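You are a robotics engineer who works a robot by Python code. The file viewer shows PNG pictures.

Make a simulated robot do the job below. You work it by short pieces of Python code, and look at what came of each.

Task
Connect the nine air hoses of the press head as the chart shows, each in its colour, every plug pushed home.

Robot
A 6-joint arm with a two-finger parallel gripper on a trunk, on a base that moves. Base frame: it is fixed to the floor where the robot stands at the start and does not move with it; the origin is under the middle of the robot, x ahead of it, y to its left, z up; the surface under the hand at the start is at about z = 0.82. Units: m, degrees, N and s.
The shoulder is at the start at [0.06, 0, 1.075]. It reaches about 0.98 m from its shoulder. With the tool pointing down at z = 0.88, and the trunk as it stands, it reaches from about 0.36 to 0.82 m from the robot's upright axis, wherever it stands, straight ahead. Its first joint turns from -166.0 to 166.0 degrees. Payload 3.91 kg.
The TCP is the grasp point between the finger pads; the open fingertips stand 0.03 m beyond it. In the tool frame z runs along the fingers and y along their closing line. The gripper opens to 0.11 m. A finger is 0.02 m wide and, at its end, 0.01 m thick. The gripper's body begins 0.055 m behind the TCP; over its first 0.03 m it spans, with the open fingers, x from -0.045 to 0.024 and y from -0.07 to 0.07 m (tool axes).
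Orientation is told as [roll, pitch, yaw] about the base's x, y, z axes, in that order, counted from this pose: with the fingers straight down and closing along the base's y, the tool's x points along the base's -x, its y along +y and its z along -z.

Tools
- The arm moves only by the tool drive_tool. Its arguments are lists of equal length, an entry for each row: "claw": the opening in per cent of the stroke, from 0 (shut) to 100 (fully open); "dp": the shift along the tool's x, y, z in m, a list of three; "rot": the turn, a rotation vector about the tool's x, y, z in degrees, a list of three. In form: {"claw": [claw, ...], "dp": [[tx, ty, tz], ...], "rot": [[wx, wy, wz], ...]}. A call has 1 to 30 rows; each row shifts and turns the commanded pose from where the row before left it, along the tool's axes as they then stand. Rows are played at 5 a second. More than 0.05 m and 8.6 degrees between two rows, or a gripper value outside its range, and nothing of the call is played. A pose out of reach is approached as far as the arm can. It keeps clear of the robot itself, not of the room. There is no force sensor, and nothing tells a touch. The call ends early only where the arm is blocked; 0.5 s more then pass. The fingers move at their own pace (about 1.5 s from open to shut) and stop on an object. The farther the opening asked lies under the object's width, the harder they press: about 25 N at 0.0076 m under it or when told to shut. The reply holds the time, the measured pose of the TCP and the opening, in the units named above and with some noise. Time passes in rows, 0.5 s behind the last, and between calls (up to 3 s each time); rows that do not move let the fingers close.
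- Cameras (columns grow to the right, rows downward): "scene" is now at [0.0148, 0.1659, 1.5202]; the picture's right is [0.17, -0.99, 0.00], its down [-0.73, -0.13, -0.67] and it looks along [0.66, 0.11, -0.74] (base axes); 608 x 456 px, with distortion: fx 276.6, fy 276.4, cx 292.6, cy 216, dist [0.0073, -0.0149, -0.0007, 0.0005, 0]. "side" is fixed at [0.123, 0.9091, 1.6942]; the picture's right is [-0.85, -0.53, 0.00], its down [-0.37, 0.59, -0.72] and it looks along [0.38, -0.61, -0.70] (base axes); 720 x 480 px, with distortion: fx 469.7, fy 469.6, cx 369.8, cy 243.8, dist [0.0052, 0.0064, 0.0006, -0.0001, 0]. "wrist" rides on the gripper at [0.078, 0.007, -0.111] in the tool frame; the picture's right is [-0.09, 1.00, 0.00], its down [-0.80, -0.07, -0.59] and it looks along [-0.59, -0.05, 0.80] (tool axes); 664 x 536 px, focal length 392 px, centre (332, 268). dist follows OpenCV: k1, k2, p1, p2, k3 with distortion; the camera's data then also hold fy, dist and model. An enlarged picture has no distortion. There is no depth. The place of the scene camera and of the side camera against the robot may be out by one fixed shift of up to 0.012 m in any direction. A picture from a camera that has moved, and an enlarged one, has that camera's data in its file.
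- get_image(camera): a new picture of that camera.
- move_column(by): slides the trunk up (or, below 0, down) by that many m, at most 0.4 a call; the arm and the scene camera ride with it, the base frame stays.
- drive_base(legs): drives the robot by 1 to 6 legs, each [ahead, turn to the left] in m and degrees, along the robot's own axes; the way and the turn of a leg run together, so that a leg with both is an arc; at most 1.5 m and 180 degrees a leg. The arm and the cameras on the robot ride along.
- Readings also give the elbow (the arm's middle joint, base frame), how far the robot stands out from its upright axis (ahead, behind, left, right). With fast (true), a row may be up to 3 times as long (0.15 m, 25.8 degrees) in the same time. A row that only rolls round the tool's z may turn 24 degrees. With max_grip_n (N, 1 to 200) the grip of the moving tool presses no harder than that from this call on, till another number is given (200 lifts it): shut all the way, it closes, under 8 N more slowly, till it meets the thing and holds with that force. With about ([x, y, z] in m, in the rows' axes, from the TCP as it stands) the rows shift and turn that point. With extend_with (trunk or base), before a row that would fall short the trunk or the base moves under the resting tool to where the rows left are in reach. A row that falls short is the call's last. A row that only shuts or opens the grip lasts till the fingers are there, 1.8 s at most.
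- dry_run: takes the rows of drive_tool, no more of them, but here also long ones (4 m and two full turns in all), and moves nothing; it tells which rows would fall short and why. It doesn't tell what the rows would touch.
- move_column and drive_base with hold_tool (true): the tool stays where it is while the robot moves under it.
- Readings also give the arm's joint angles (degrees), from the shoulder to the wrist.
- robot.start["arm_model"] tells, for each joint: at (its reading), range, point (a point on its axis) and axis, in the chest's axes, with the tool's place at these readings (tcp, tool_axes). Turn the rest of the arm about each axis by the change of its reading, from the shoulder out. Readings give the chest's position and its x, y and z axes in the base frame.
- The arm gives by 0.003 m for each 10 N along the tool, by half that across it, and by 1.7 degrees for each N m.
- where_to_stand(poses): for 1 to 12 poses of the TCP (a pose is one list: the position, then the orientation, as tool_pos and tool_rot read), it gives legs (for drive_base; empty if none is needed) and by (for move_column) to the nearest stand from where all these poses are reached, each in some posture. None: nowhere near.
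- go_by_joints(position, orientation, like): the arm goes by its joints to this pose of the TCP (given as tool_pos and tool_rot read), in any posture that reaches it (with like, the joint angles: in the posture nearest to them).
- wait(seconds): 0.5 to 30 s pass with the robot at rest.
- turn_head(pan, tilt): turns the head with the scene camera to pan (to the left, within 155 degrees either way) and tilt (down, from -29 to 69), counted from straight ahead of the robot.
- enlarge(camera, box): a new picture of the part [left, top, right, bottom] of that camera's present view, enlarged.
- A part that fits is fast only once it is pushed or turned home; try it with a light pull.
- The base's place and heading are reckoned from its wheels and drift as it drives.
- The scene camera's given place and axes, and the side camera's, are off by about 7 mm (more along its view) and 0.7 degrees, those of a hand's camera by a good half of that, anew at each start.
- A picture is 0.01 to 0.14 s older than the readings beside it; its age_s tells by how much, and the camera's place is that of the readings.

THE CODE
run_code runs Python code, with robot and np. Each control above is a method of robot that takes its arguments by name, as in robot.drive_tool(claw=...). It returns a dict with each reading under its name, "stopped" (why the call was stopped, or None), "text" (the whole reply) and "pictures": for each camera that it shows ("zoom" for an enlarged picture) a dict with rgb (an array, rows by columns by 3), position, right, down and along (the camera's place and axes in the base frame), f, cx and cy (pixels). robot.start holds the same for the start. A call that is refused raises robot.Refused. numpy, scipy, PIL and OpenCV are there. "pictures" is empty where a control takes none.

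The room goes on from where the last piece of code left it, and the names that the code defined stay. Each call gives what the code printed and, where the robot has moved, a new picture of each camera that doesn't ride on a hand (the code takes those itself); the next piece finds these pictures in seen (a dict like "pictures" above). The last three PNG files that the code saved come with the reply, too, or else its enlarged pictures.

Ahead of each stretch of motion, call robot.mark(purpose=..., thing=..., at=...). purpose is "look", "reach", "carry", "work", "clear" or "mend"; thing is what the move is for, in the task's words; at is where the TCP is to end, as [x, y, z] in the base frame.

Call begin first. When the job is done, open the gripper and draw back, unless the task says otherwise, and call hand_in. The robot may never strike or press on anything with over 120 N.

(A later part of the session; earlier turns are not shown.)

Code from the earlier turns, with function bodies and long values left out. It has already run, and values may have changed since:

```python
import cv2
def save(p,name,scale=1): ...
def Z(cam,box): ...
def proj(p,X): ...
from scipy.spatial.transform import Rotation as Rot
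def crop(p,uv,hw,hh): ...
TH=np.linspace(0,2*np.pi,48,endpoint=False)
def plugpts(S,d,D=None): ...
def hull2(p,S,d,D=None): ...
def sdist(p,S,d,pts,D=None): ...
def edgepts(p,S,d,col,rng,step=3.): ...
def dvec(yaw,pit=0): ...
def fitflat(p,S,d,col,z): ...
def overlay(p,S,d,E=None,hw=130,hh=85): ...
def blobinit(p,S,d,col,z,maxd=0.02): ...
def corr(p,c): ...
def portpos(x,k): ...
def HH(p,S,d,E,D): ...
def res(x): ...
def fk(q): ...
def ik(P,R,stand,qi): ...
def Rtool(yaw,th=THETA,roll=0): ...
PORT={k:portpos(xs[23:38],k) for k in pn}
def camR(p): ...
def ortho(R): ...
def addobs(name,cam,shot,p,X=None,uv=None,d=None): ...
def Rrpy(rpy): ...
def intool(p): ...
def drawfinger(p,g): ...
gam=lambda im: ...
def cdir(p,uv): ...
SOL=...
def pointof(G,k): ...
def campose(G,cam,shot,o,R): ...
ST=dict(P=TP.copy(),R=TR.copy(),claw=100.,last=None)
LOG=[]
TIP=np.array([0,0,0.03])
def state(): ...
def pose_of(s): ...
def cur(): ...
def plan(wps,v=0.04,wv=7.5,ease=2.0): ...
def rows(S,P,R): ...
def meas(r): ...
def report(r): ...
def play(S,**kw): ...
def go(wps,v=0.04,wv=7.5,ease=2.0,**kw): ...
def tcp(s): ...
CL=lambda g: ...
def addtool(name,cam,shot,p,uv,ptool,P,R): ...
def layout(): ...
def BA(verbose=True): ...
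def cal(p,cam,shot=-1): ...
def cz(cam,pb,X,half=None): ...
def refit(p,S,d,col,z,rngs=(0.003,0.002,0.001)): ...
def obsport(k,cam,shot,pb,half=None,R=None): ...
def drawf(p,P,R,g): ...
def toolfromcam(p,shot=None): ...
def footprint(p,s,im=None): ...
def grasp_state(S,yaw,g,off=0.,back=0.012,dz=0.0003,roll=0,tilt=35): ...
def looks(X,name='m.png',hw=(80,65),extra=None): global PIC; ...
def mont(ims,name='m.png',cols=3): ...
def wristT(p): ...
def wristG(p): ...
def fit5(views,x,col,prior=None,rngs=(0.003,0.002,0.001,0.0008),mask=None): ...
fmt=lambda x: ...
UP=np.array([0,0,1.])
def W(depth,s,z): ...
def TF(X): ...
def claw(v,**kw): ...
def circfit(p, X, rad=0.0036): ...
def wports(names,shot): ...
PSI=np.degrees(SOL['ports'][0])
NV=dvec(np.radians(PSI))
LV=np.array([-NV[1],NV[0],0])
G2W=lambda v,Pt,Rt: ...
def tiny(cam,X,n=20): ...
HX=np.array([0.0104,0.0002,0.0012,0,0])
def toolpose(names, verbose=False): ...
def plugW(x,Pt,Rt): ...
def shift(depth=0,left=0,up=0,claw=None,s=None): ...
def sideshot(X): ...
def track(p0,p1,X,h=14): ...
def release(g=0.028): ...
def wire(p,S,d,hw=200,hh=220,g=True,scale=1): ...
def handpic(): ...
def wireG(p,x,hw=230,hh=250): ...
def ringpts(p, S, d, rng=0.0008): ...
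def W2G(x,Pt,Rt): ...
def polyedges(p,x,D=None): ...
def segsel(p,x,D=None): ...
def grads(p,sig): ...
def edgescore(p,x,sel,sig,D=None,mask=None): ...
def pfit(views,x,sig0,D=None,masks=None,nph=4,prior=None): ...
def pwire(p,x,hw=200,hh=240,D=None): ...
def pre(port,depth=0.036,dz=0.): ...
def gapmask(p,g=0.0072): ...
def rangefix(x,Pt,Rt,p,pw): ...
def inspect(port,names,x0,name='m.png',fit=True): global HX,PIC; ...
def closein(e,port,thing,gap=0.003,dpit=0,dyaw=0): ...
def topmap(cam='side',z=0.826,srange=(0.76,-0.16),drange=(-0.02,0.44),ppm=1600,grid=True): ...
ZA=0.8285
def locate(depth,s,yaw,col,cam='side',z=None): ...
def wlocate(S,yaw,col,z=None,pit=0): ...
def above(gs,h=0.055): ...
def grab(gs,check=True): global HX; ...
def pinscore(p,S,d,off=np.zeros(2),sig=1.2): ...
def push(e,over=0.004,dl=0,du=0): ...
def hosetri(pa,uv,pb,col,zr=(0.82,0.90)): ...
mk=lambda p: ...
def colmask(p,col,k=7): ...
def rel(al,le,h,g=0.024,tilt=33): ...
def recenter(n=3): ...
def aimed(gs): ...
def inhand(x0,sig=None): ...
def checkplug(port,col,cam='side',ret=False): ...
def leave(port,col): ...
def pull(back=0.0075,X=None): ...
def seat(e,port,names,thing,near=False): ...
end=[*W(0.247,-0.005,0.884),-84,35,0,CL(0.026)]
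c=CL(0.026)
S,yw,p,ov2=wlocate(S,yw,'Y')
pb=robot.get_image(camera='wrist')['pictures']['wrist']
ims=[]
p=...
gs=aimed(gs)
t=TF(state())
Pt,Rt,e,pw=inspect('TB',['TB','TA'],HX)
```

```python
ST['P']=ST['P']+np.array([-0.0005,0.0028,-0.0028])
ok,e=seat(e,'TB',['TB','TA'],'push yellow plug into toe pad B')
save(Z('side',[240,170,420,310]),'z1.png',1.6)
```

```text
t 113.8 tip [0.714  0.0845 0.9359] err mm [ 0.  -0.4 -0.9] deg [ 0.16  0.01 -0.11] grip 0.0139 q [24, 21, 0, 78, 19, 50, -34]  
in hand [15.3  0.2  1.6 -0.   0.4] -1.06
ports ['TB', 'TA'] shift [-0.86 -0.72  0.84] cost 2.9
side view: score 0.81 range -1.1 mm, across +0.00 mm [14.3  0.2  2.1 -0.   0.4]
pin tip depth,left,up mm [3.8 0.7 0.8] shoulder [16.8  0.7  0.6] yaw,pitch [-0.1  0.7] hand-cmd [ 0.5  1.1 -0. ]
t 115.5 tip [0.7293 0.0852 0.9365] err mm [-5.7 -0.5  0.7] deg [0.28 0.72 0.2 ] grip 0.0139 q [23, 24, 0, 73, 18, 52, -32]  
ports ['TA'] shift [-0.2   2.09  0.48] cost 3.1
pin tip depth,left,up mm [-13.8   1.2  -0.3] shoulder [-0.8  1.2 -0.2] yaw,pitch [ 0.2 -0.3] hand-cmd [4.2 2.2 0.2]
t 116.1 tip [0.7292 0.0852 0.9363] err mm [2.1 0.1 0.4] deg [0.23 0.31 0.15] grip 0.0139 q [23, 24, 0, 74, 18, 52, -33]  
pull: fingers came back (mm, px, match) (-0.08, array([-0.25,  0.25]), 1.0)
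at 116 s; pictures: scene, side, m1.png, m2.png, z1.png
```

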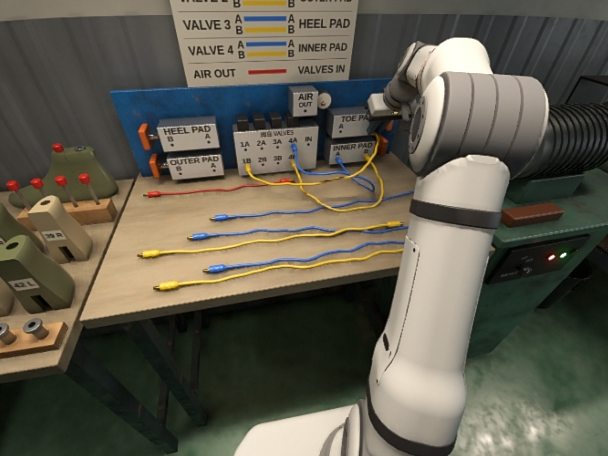

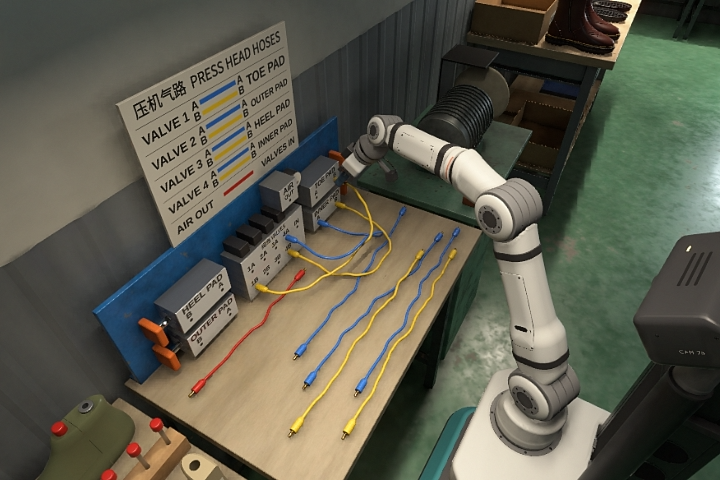

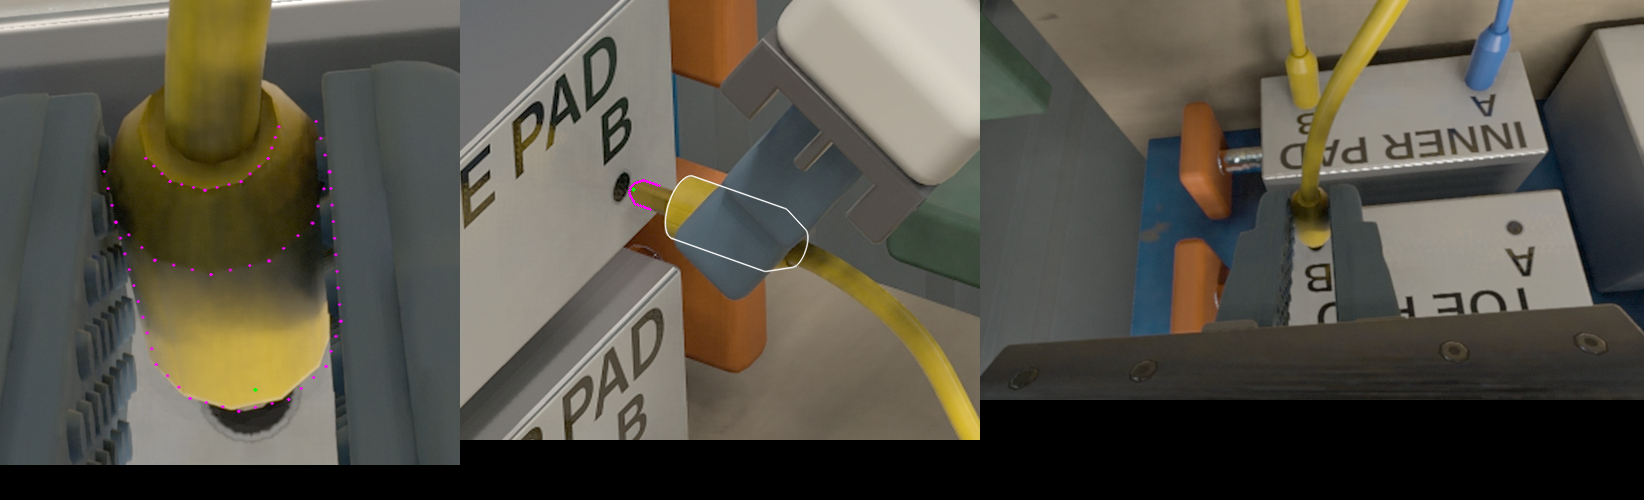

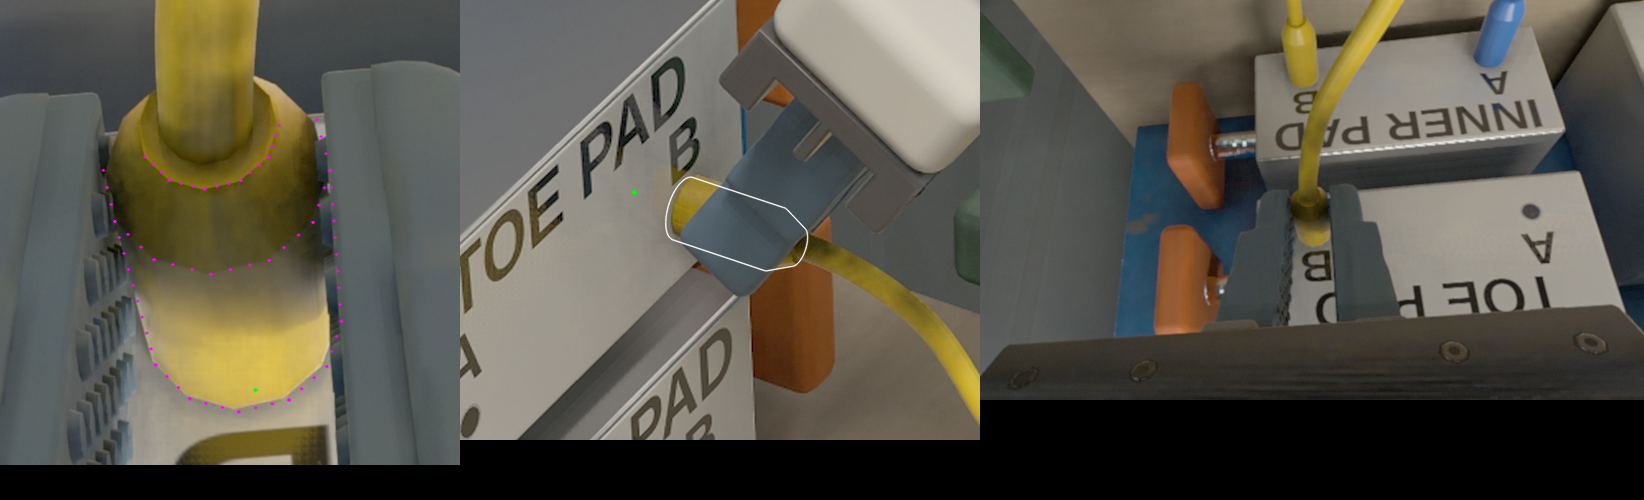

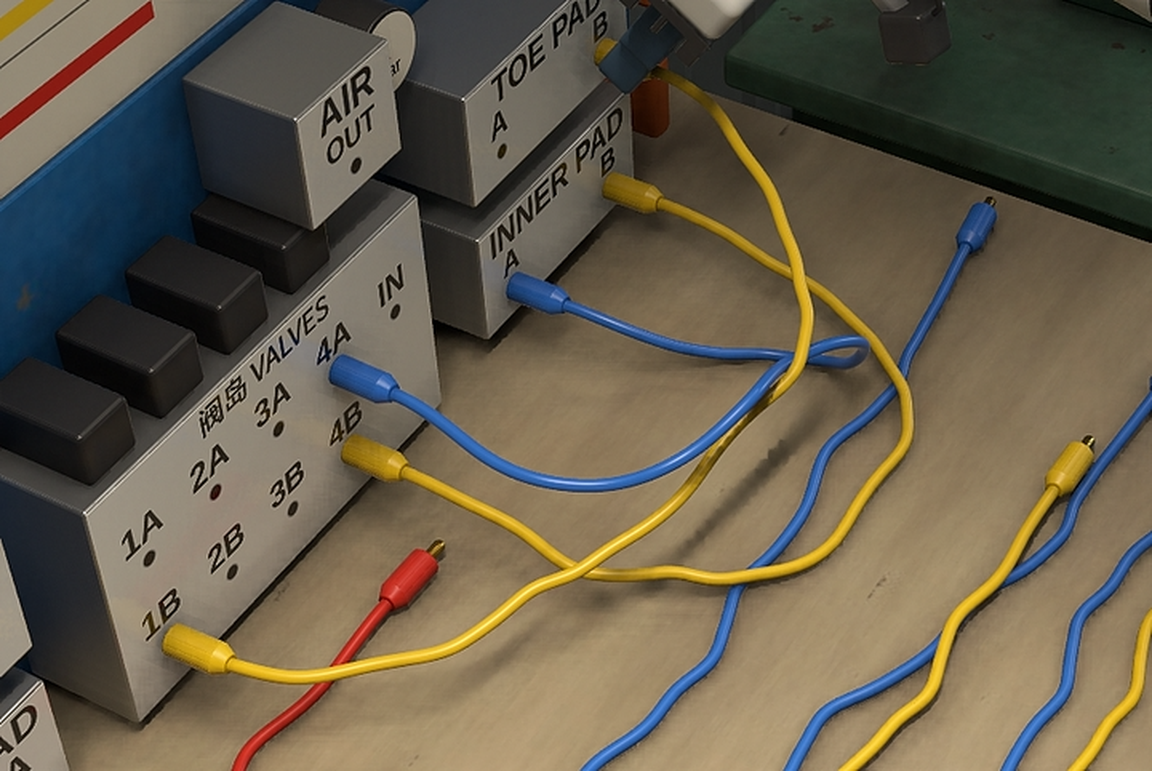

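```python
leave('toe pad B','yellow');c=CL(0.028)
t=TF(PORT['1B']);gs=np.array([*W(0.0155,t[1],t[2]-0.0005),PSI,35,0,c])
robot.mark(purpose='mend',thing='yellow plug in valve 1B, 2 mm short of home',at=tcp(gs))
r=go([shift(0.012,0,0.025),shift(0.05,0.03,0.05),[*W(0.09,0.24,0.985),PSI,35,0,c],[*W(0.05,t[1]-0.01,0.925),PSI,35,0,c],shift(0.012,0,0.03,s=gs)],v=0.042,ease=2.5)
PIC={c_:robot.get_image(camera=c_)['pictures'][c_] for c_ in('wrist','side','scene')}
Pt,Rt=toolpose(['2B','3B','OA','1A','2A','3A']);hc=Pt+Rt@TIP-state();print(hc*1000)
mont([gam(PIC['wrist']['rgb'][:400]),checkplug('TB','Y'),checkplug('IA','B'),checkplug('4A','B')],cols=4)
```

```text
t 116.8 tip [0.7318 0.0848 0.9363] err mm [ 2.7 -0.4  0.4] deg [0.23 0.31 0.15] grip 0.0277 q [23, 24, 0, 74, 18, 52, -33]  
t 120.0 tip [0.6949 0.4422 0.8875] err mm [ 0.4  0.4 -0.7] deg [ 0.25 -0.08  0.15] grip 0.0277 q [-15, 17, 0, 92, -12, 38, 21]  
ports ['2B', '3B', 'OA', '1A', '3A'] shift [-0.51  0.31  1.08] cost 2.0
[0.6348 0.7422 0.8521]
TB gap at shoulder -0.4 mm (score 2.69)
IA gap at shoulder 2.2 mm (score 1.13)
4A gap at shoulder 1.4 mm (score 1.07)
at 120 s; pictures: scene, side, m.png
```

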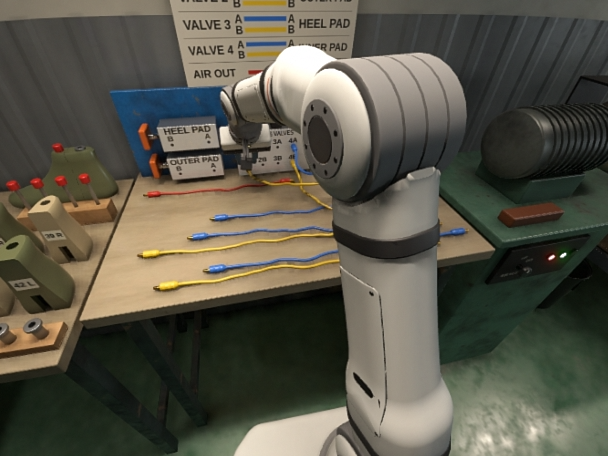

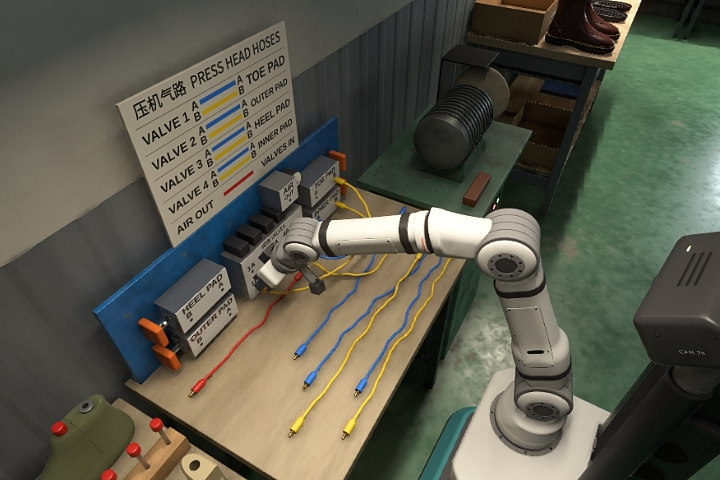

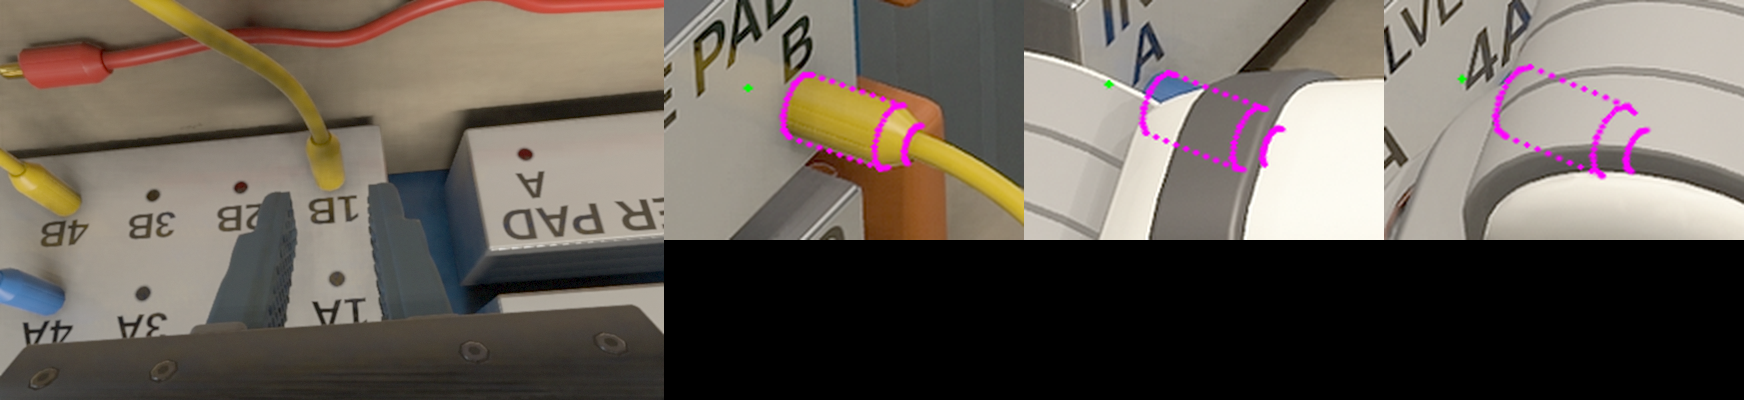

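```python
g2=gs.copy();g2[:3]-=hc*[1,1,0.5]
go([g2],v=0.015,ease=1.5);claw(0)
HX,pw=inhand(np.array([0.0135,0,0.0005,0,0]))
X4=state()+0.016*LV-0.002*UP;pA=sideshot(X4)
robot.mark(purpose='work',thing='press yellow plug home in valve 1B',at=tcp(shift(-0.002)))
s=shift(-0.009);play([(cur()+s)/2,s,s]);pB=sideshot(X4);print('moved out by mm',track(pA,pB,X4,10))
Pt,Rt,e,pw=inspect('1B',['2B','3B','OA'],HX,fit=False)
```

```text
t 121.2 tip [0.7077 0.4422 0.8575] err mm [ 1.9  0.4 -0.2] deg [ 0.25 -0.08  0.15] grip 0.0277 q [-15, 19, 0, 93, -13, 34, 21]  
t 121.9 tip [0.7076 0.4427 0.8572] err mm [ 1.8  0.8 -0.4] deg [0.25 0.02 0.35] grip 0.0136 q [-15, 19, 0, 93, -13, 34, 21]  
in hand [13.2  0.1  0.7  0.9 -0.3] -0.9
t 122.6 tip [0.7092 0.4415 0.8585] err mm [-5.2 -1.   1.1] deg [0.19 0.91 0.35] grip 0.0138 q [-14, 20, 0, 92, -11, 35, 19]  
moved out by mm (-0.21, array([-1.,  1.]), 0.99)
ports ['2B', '3B', 'OA'] shift [-0.7  -1.01  1.25] cost 3.7
pin tip depth,left,up mm [-12.5  -0.4  -0. ] shoulder [ 0.5 -0.7  0.2] yaw,pitch [ 1.2 -1.2] hand-cmd [ 6.5 -0.1  0.7]
at 123 s; pictures: scene, side, m.png
```

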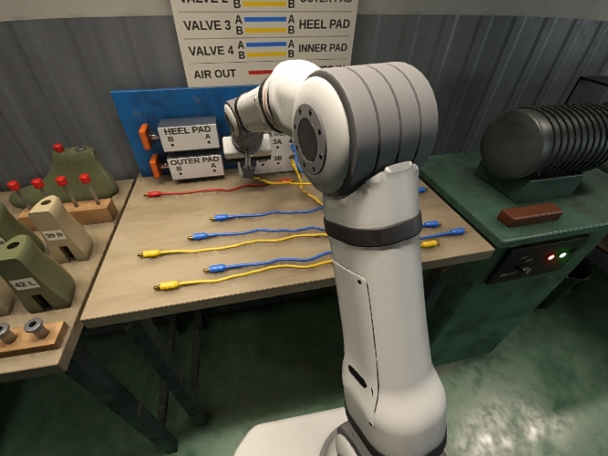

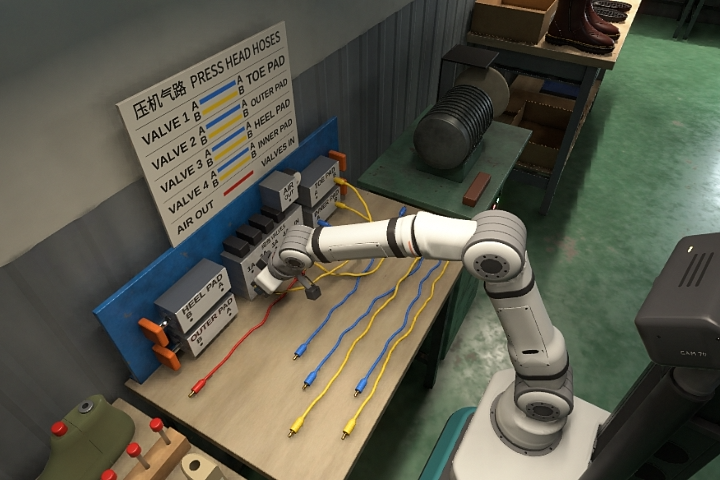

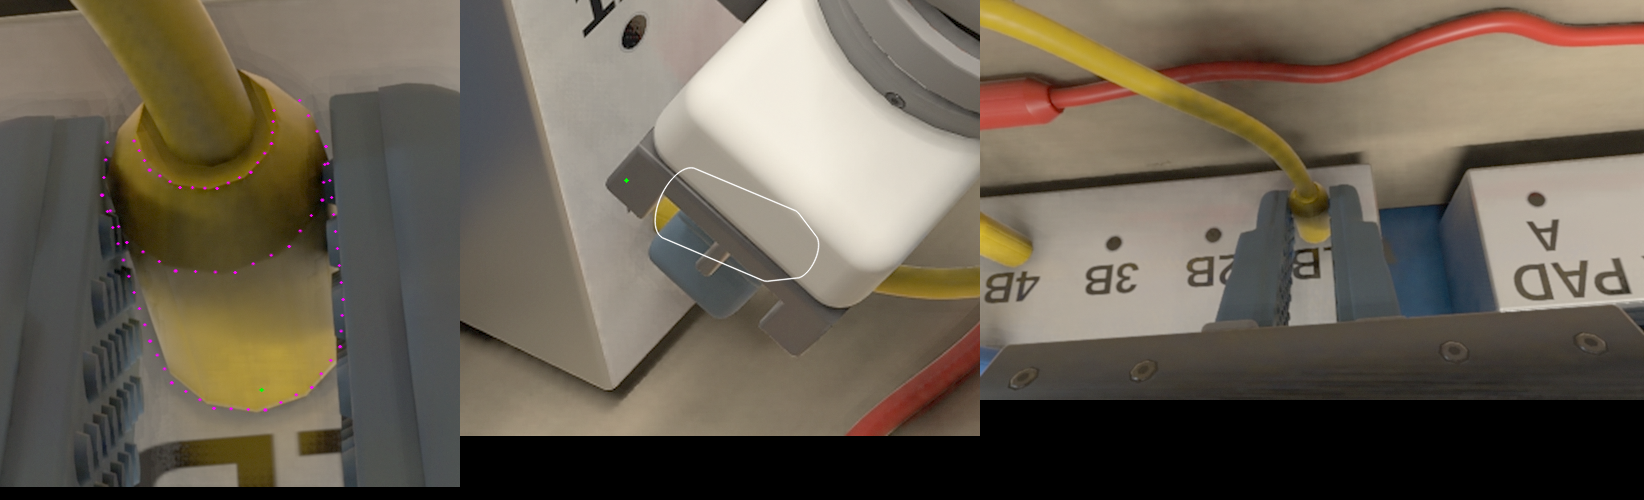

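```python
def facepic(k,cam='side'):
    sd_=robot.get_image(camera=cam)['pictures'][cam];p=cz(cam,sd_,PORT[k]-0.012*NV,(24,16));im=p['rgb'].copy()
    q=proj(p,PORT[k]+0.0075*(np.outer(np.cos(TH),LV)+np.outer(np.sin(TH),UP)))
    for t in q: cv2.circle(im,tuple(int(v) for v in np.round(t*16)),14,(255,0,255),-1,cv2.LINE_AA,4)
    return crop({'rgb':im},proj(p,PORT[k]-0.012*NV),230,160)
i0=facepic('1B')
s=shift(0.009);play([(cur()+s)/2,s]);i1=facepic('1B')
mont([i0,i1,ims[0]])
```

```text
t 123.3 tip [0.7081 0.4432 0.8563] err mm [ 2.2  1.3 -1.4] deg [ 0.35 -0.38  0.31] grip 0.0137 q [-15, 19, 0, 93, -12, 33, 21]
at 123 s; pictures: scene, side, m.png
```

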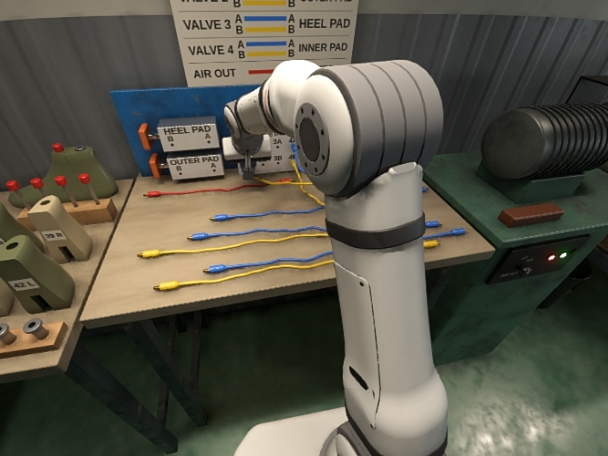

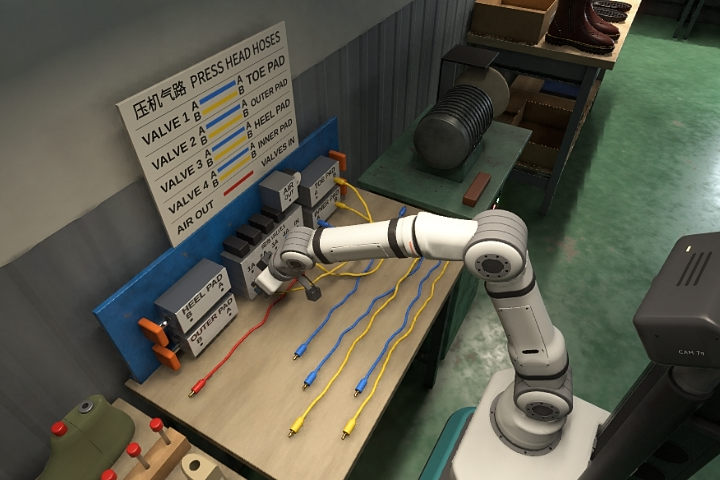

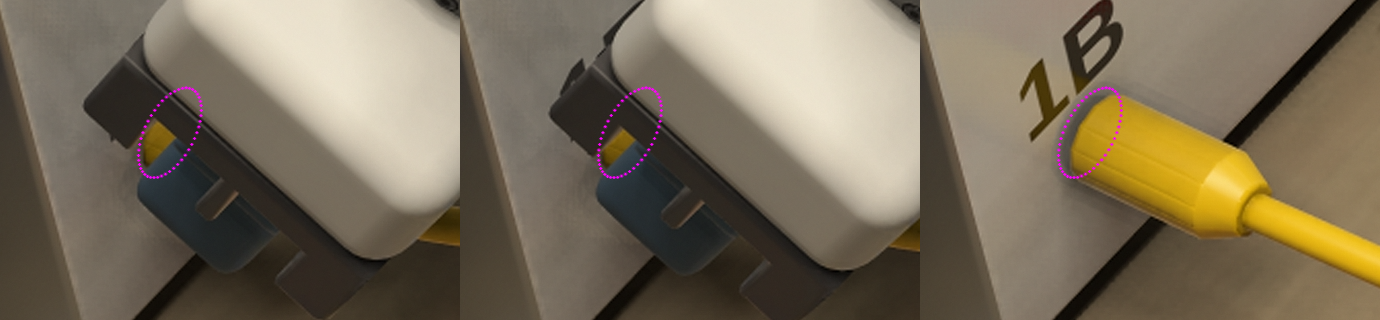

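```python
pull(0.0032);i2=facepic('1B');mont([i1,i2])
```

```text
t 123.7 tip [0.708  0.4433 0.8563] err mm [ 5.2  1.5 -1.5] deg [ 0.44 -0.47  0.57] grip 0.0137 q [-15, 19, 0, 94, -12, 33, 21]  
pull: fingers came back (mm, px, match) (0.0, array([0., 0.]), 0.99)
at 124 s; pictures: scene, side, m.png
```

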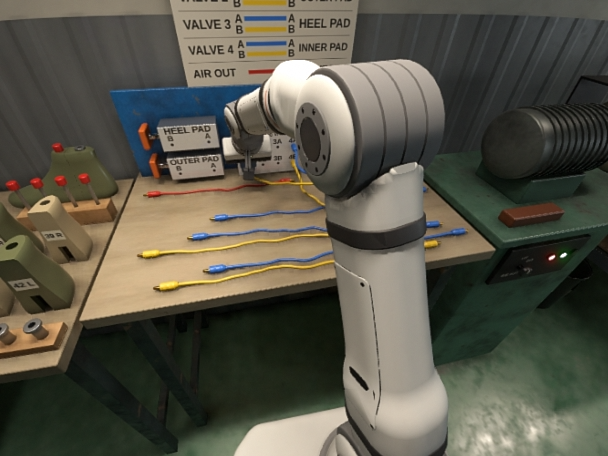

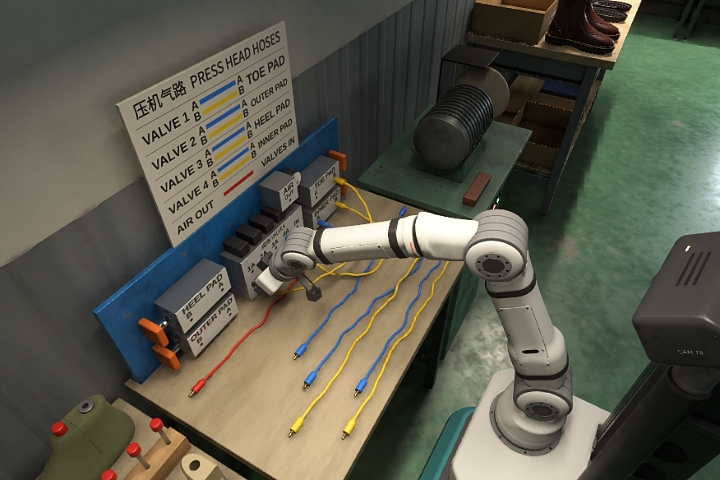

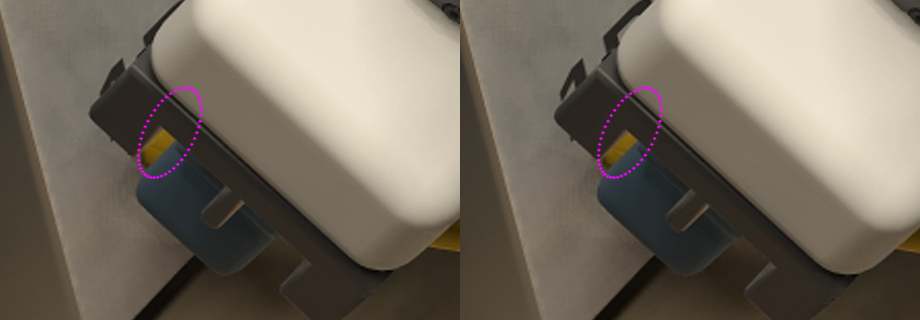

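```python
leave('valve 1B','yellow')
ST['R']=Rot.from_rotvec(np.radians([0.15,0,0.12])).as_matrix()@ST['R']
c=CL(0.021);S=np.r_[SOL['Y4R'],ZA]+0.012*dvec(np.radians(-86.5));gs=grasp_state(S,-86.5,0.021)
robot.mark(purpose='reach',thing='third yellow hose, first plug',at=tcp(gs))
r=go([shift(0.012,0,0.025),shift(0.05,-0.005,0.095),[*W(0.20,0.28,0.975),-30,35,0,c],[*W(0.33,0.10,0.925),-75,35,0,c],above(gs)],v=0.045,ease=2.5)
S,yw,p,f=locate(0.356,0.042,-86.5,'Y')
S,yw,p,ov2=wlocate(S,yw,'Y');gs=grasp_state(S,yw,0.021,back=0.0125,dz=-0.0003,off=-0.001)
mont([footprint(p,gs),ov2,checkplug('1B','Y'),topmap(srange=(0.7,-0.1),drange=(0.0,0.4),ppm=1100),topmap('scene',srange=(0.7,-0.1),drange=(0.0,0.4),ppm=1100)],cols=3)
```

```text
t 124.4 tip [0.7062 0.441  0.8587] err mm [ 1.6 -0.6  1.1] deg [ 0.08  0.01 -0.07] grip 0.0277 q [-15, 19, 0, 93, -13, 34, 22]  
t 128.5 tip [0.3889 0.0662 0.8868] err mm [ 0.6 -1.8  2.9] deg [-0.09 -0.17 -0.29] grip 0.0216 q [17, -10, 0, 123, -39, 60, 90]  
located [0.3571 0.0313 0.8285] -86.9
wrist: moved by [ 1.3  2.3 -0.5] yaw -86.4 -1.69 | free fit z 0.8239 pitch 0.1 -1.6
hand-cmd [1.6 0.3 2.6]
1B gap at shoulder 0.8 mm (score 2.32)
at 129 s; pictures: scene, side, m.png
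```

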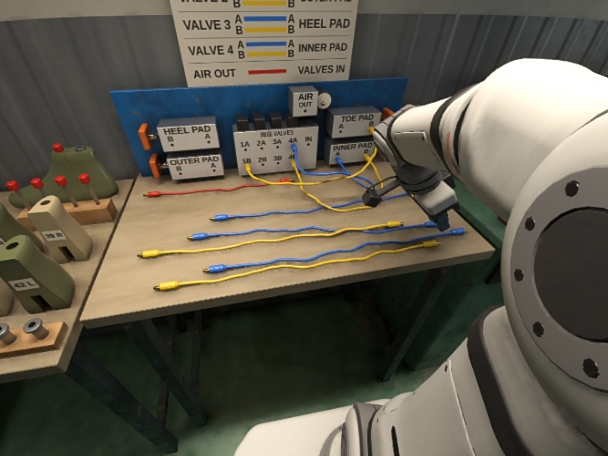

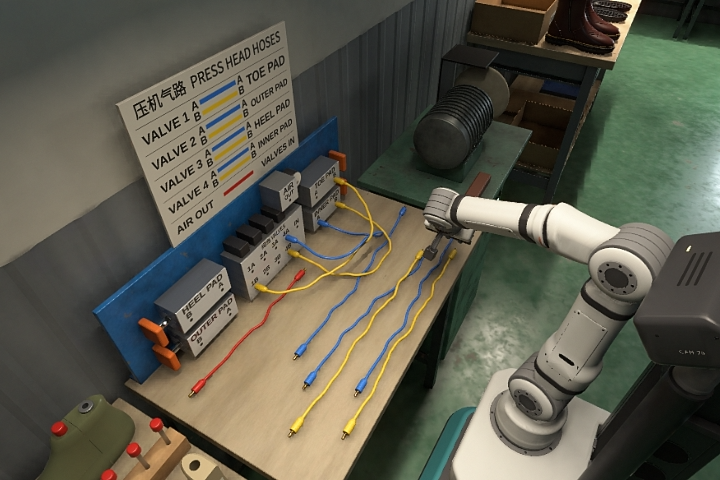

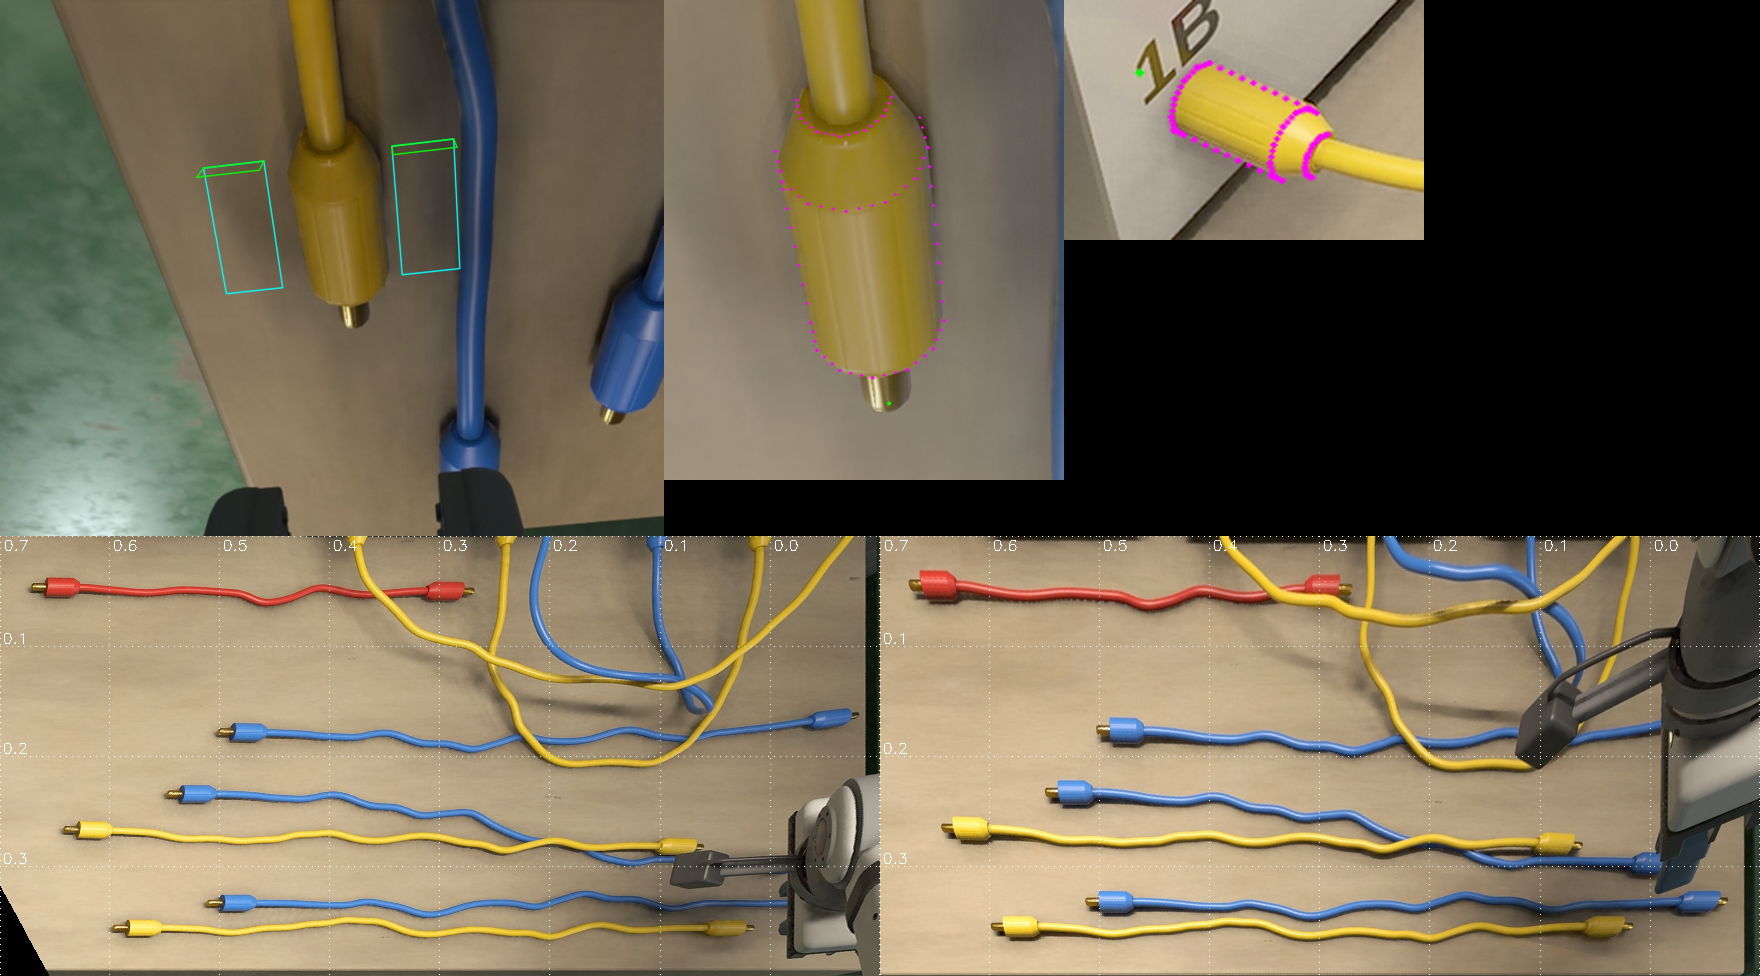

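```python
ims=[]
def fullfit(k):
    V=[]
    for cam in('side','scene'):
        pb=robot.get_image(camera=cam)['pictures'][cam];V.append(cz(cam,pb,PORT[k]-0.012*NV))
    x0=np.r_[PORT[k]-0.0005*NV,np.radians(PSI),0];y,fv=pfit(V,x0,[.003,.003,.003,.1,.1],nph=2)
    print(k,'shoulder depth,left,up',np.round((TF(y[:3])-TF(PORT[k]))*1000,1),'yaw,pitch',np.round([np.degrees(y[3])-PSI,np.degrees(y[4])],1),round(fv,2))
for k in('1B','4B','4A','IA','IB','TB'):
    fullfit(k);ims.append(facepic(k))
mont(ims,cols=3)
```

```text
1B shoulder depth,left,up [ 0.2 -0.6 -0.9] yaw,pitch [ 1.6 -0.5] -5.16
4B shoulder depth,left,up [-0.7 -0.6 -1.1] yaw,pitch [-0.8 -0.2] -4.74
4A shoulder depth,left,up [-0.2 -0.3 -0.8] yaw,pitch [-1.2  0.8] -4.96
IA shoulder depth,left,up [-0.2 -0.4 -0.7] yaw,pitch [-0.1  0.4] -5.03
IB shoulder depth,left,up [-0.1 -0.2 -0.5] yaw,pitch [-0.8 -0.8] -4.95
TB shoulder depth,left,up [1.  0.8 0. ] yaw,pitch [-3.2 -2.8] -4.81
at 129 s; pictures: m.png
```

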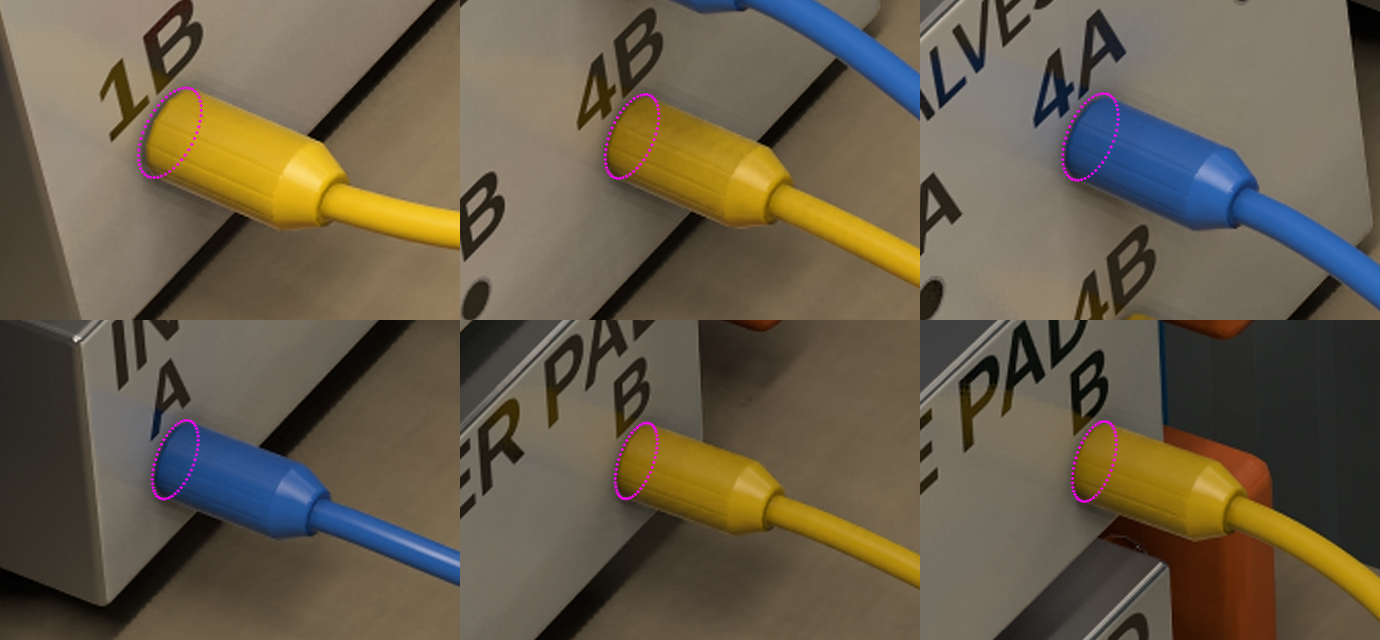

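```python
def grab2(S,yw,col,g,off=0.,back=0.0125,dz=-0.0003,z=None,tilt=35,low=0.019):
    global HX
    gs=grasp_state(S,yw,g,back=back,dz=dz,off=off,tilt=tilt)
    go([above(gs,low)],v=0.018,ease=1.5)
    S,yw,p,ov=wlocate(S,yw,col,z);gs=grasp_state(S,yw,g,back=back,dz=dz,off=off,tilt=tilt);fp=footprint(p,gs)
    pb=robot.get_image(camera='wrist')['pictures']['wrist'];Pt,Rt=toolfromcam(pb);hc=Pt+Rt@TIP-state();gs[:2]-=hc[:2];gs[2]-=np.clip((hc[2]+LOG[-1][1][2])/2,-0.002,0.002)*0.7
    go([above(gs,low*0.6),gs],v=0.01,ease=1);claw(0)
    HX,pw=inhand(np.array([back,0,0.0005,0,0]));mont([fp,pwire(pw,HX,230,250)],'m0.png')
    if not(-0.003<HX[2]<0.004 and 0.0125<ST['last']['grip_width']<0.0155 and abs(HX[4])<0.12): raise RuntimeError('check the grip')
    return yw
yw=grab2(S,yw,'Y',0.021,off=-0.001)
robot.mark(purpose='carry',thing='yellow hose plug to valve 2B',at=tcp(pre('2B')))
t=TF(state());s2=TF(PORT['2B'])[1]
r=go([[*W(t[0],t[1]+0.003,0.87),yw,35,0,0],[*W(0.31,0.10,0.985),-65,35,0,0],[*W(0.20,0.235,1.03),-28,35,0,0],[*W(0.10,0.335,0.975),0,35,0,0],pre('2B',0.052,0.055),pre('2B',0.042,0.015),pre('2B',0.038,0.001)],v=0.036,ease=2.5)
Pt,Rt,e,pw=inspect('2B',['2B','3B','OA','1A','3A'],HX)
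```

```text
t 129.8 tip [0.3877 0.0718 0.8488] err mm [-0.4  1.2  2. ] deg [-0.19 -0.09 -0.35] grip 0.0216 q [16, -8, 0, 128, -42, 56, 95]  
wrist: moved by [ 0.3 -2.5 -0.4] yaw -86.5 -1.65 | free fit z 0.8252 pitch -0.3 -1.77
hand-cmd [0.4 1.4 2.3]
t 131.1 tip [0.3866 0.0672 0.8259] err mm [-1.5  0.4 -0.1] deg [-0.09 -0.17 -0.39] grip 0.0216 q [17, -6, 0, 130, -43, 53, 98]  
t 131.6 tip [0.3866 0.0672 0.8256] err mm [-1.5  0.4 -0.4] deg [-0.09 -0.17 -0.39] grip 0.0135 q [17, -6, 0, 130, -43, 53, 98]  
in hand [12.5  0.1  0.7  0.2 -0.3] -0.91
t 136.3 tip [0.6849 0.3987 0.8598] err mm [-1.8  1.6  0.2] deg [-0.26  0.18 -0.19] grip 0.0136 q [-11, 15, 0, 99, -10, 32, 16]  
in hand [12.5 -0.   0.7  0.5  1.1] -0.96
ports ['2B', '3B', 'OA'] shift [-1.5  -0.52  1.96] cost 4.9
side view: score 0.33 range -0.2 mm, across +0.25 mm [12.3 -0.   0.8  0.5  1.1]
pin tip depth,left,up mm [13.9  1.4  2.9] shoulder [26.9  1.4  2.7] yaw,pitch [0.3 0.9] hand-cmd [1.3 1.4 0.9]
at 136 s; pictures: scene, side, m0.png, m.png
```

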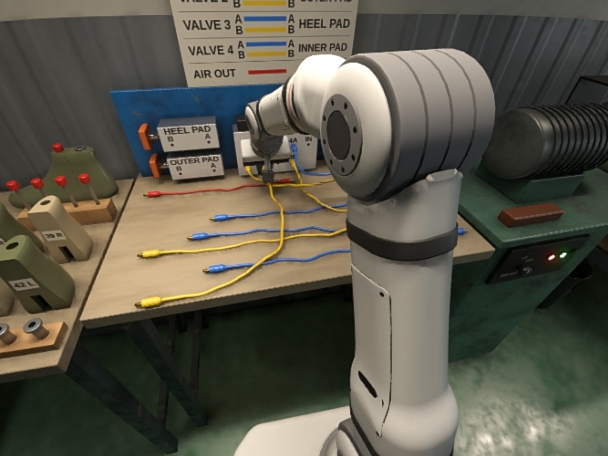

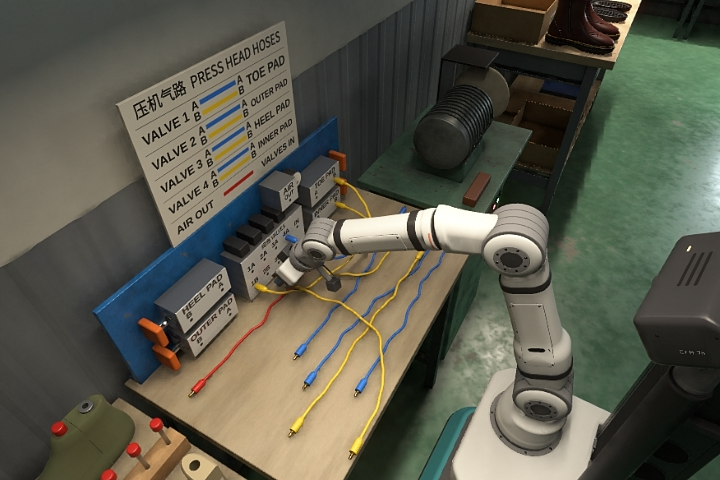

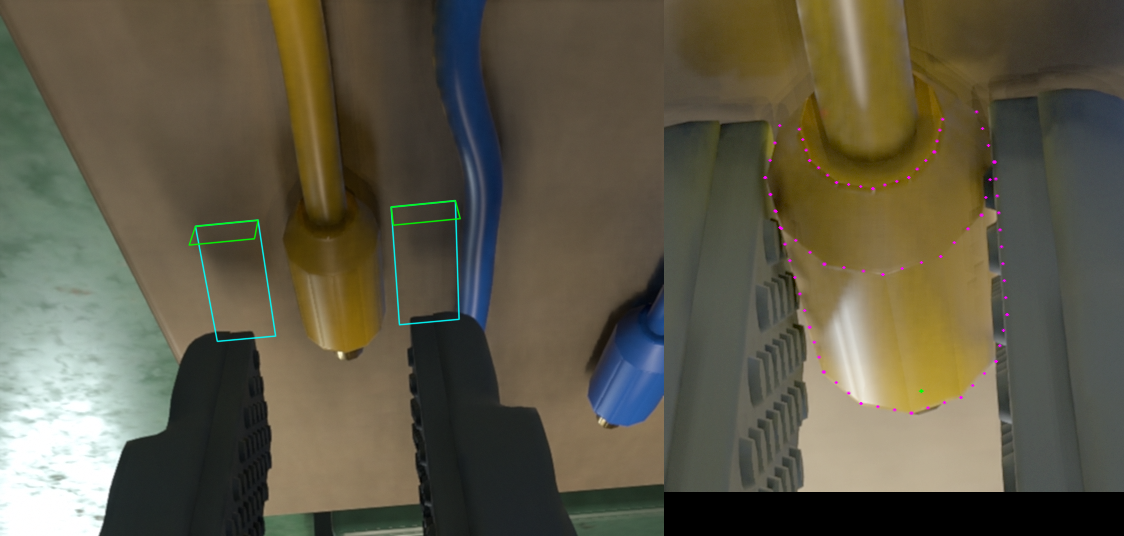

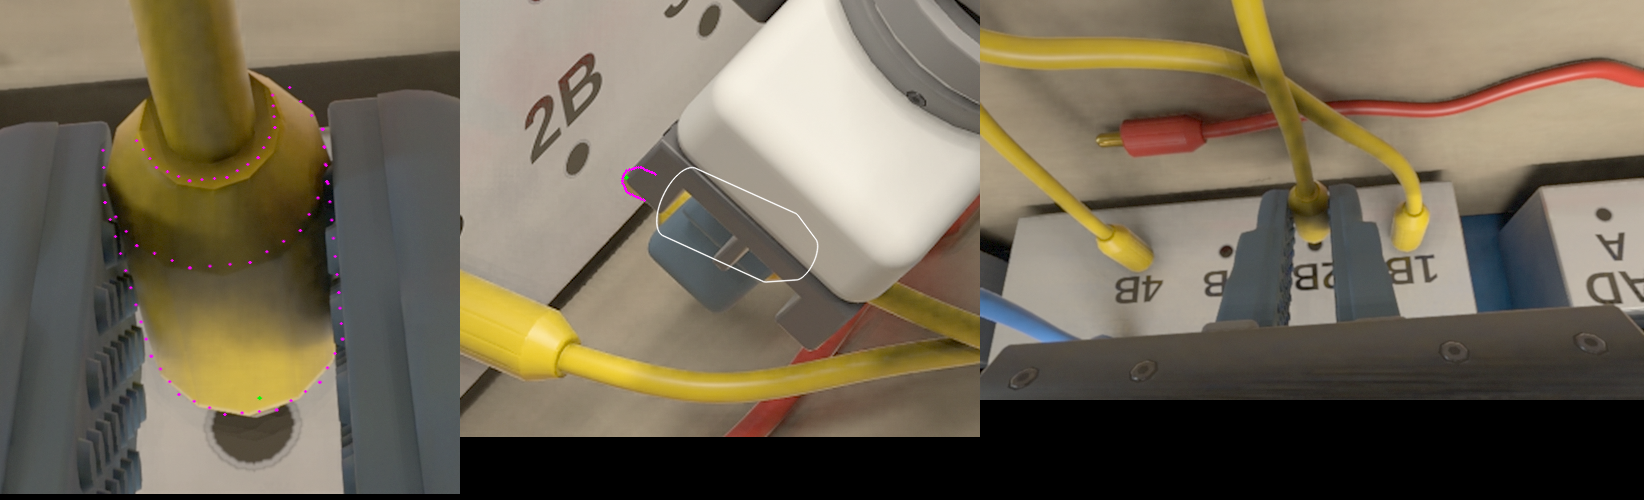

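```python
HX=np.array([0.0125,0.0001,0.0007,0.004,-0.005,0.2]);e[2]-=0.0003
closein(e,'2B','push yellow plug into valve 2B',gap=0.0035)
Pt,Rt,e,pw=inspect('2B',['2B','3B','OA'],HX,fit=False,name='m1.png')
if max(abs(e[1]),abs(e[2]))<0.0018:
    a_=shift(-0.0024,-e[1],-e[2]);b_=shift(-e[0]-0.008,-e[1],-e[2]);play([a_,(a_+b_)/2,b_,b_])
    X4=state()+0.016*LV-0.002*UP-0.003*NV;pA=sideshot(X4);tot=0
    for i in range(4):
        play([shift(-0.0025)]);pB=sideshot(X4);t_=track(pA,pB,X4+tot*NV*0,10);print('step',i,t_)
        X4=X4-t_[0]*0.001*NV;tot-=t_[0];pA=cz('side',robot.get_image(camera='side')['pictures']['side'],X4,(60,40))
    print('total',tot)
    Pt,Rt,e,pw=inspect('2B',['3B','OA'],HX,fit=False,name='m2.png');facepic('2B').save('f.png')
```

```text
t 137.1 tip [0.6981 0.3954 0.8554] err mm [ 0.9 -1.  -1.5] deg [-0.26  0.28 -0.19] grip 0.0136 q [-10, 17, 0, 97, -9, 32, 14]  
ports ['2B', '3B', 'OA'] shift [-1.15 -0.17  0.33] cost 2.8
pin tip depth,left,up mm [ 2.1 -2.  -0.9] shoulder [15.1 -2.  -0.7] yaw,pitch [-0.  -0.5] hand-cmd [ 0.1 -0.6  0.2]
at 138 s; pictures: scene, side, m1.png
```

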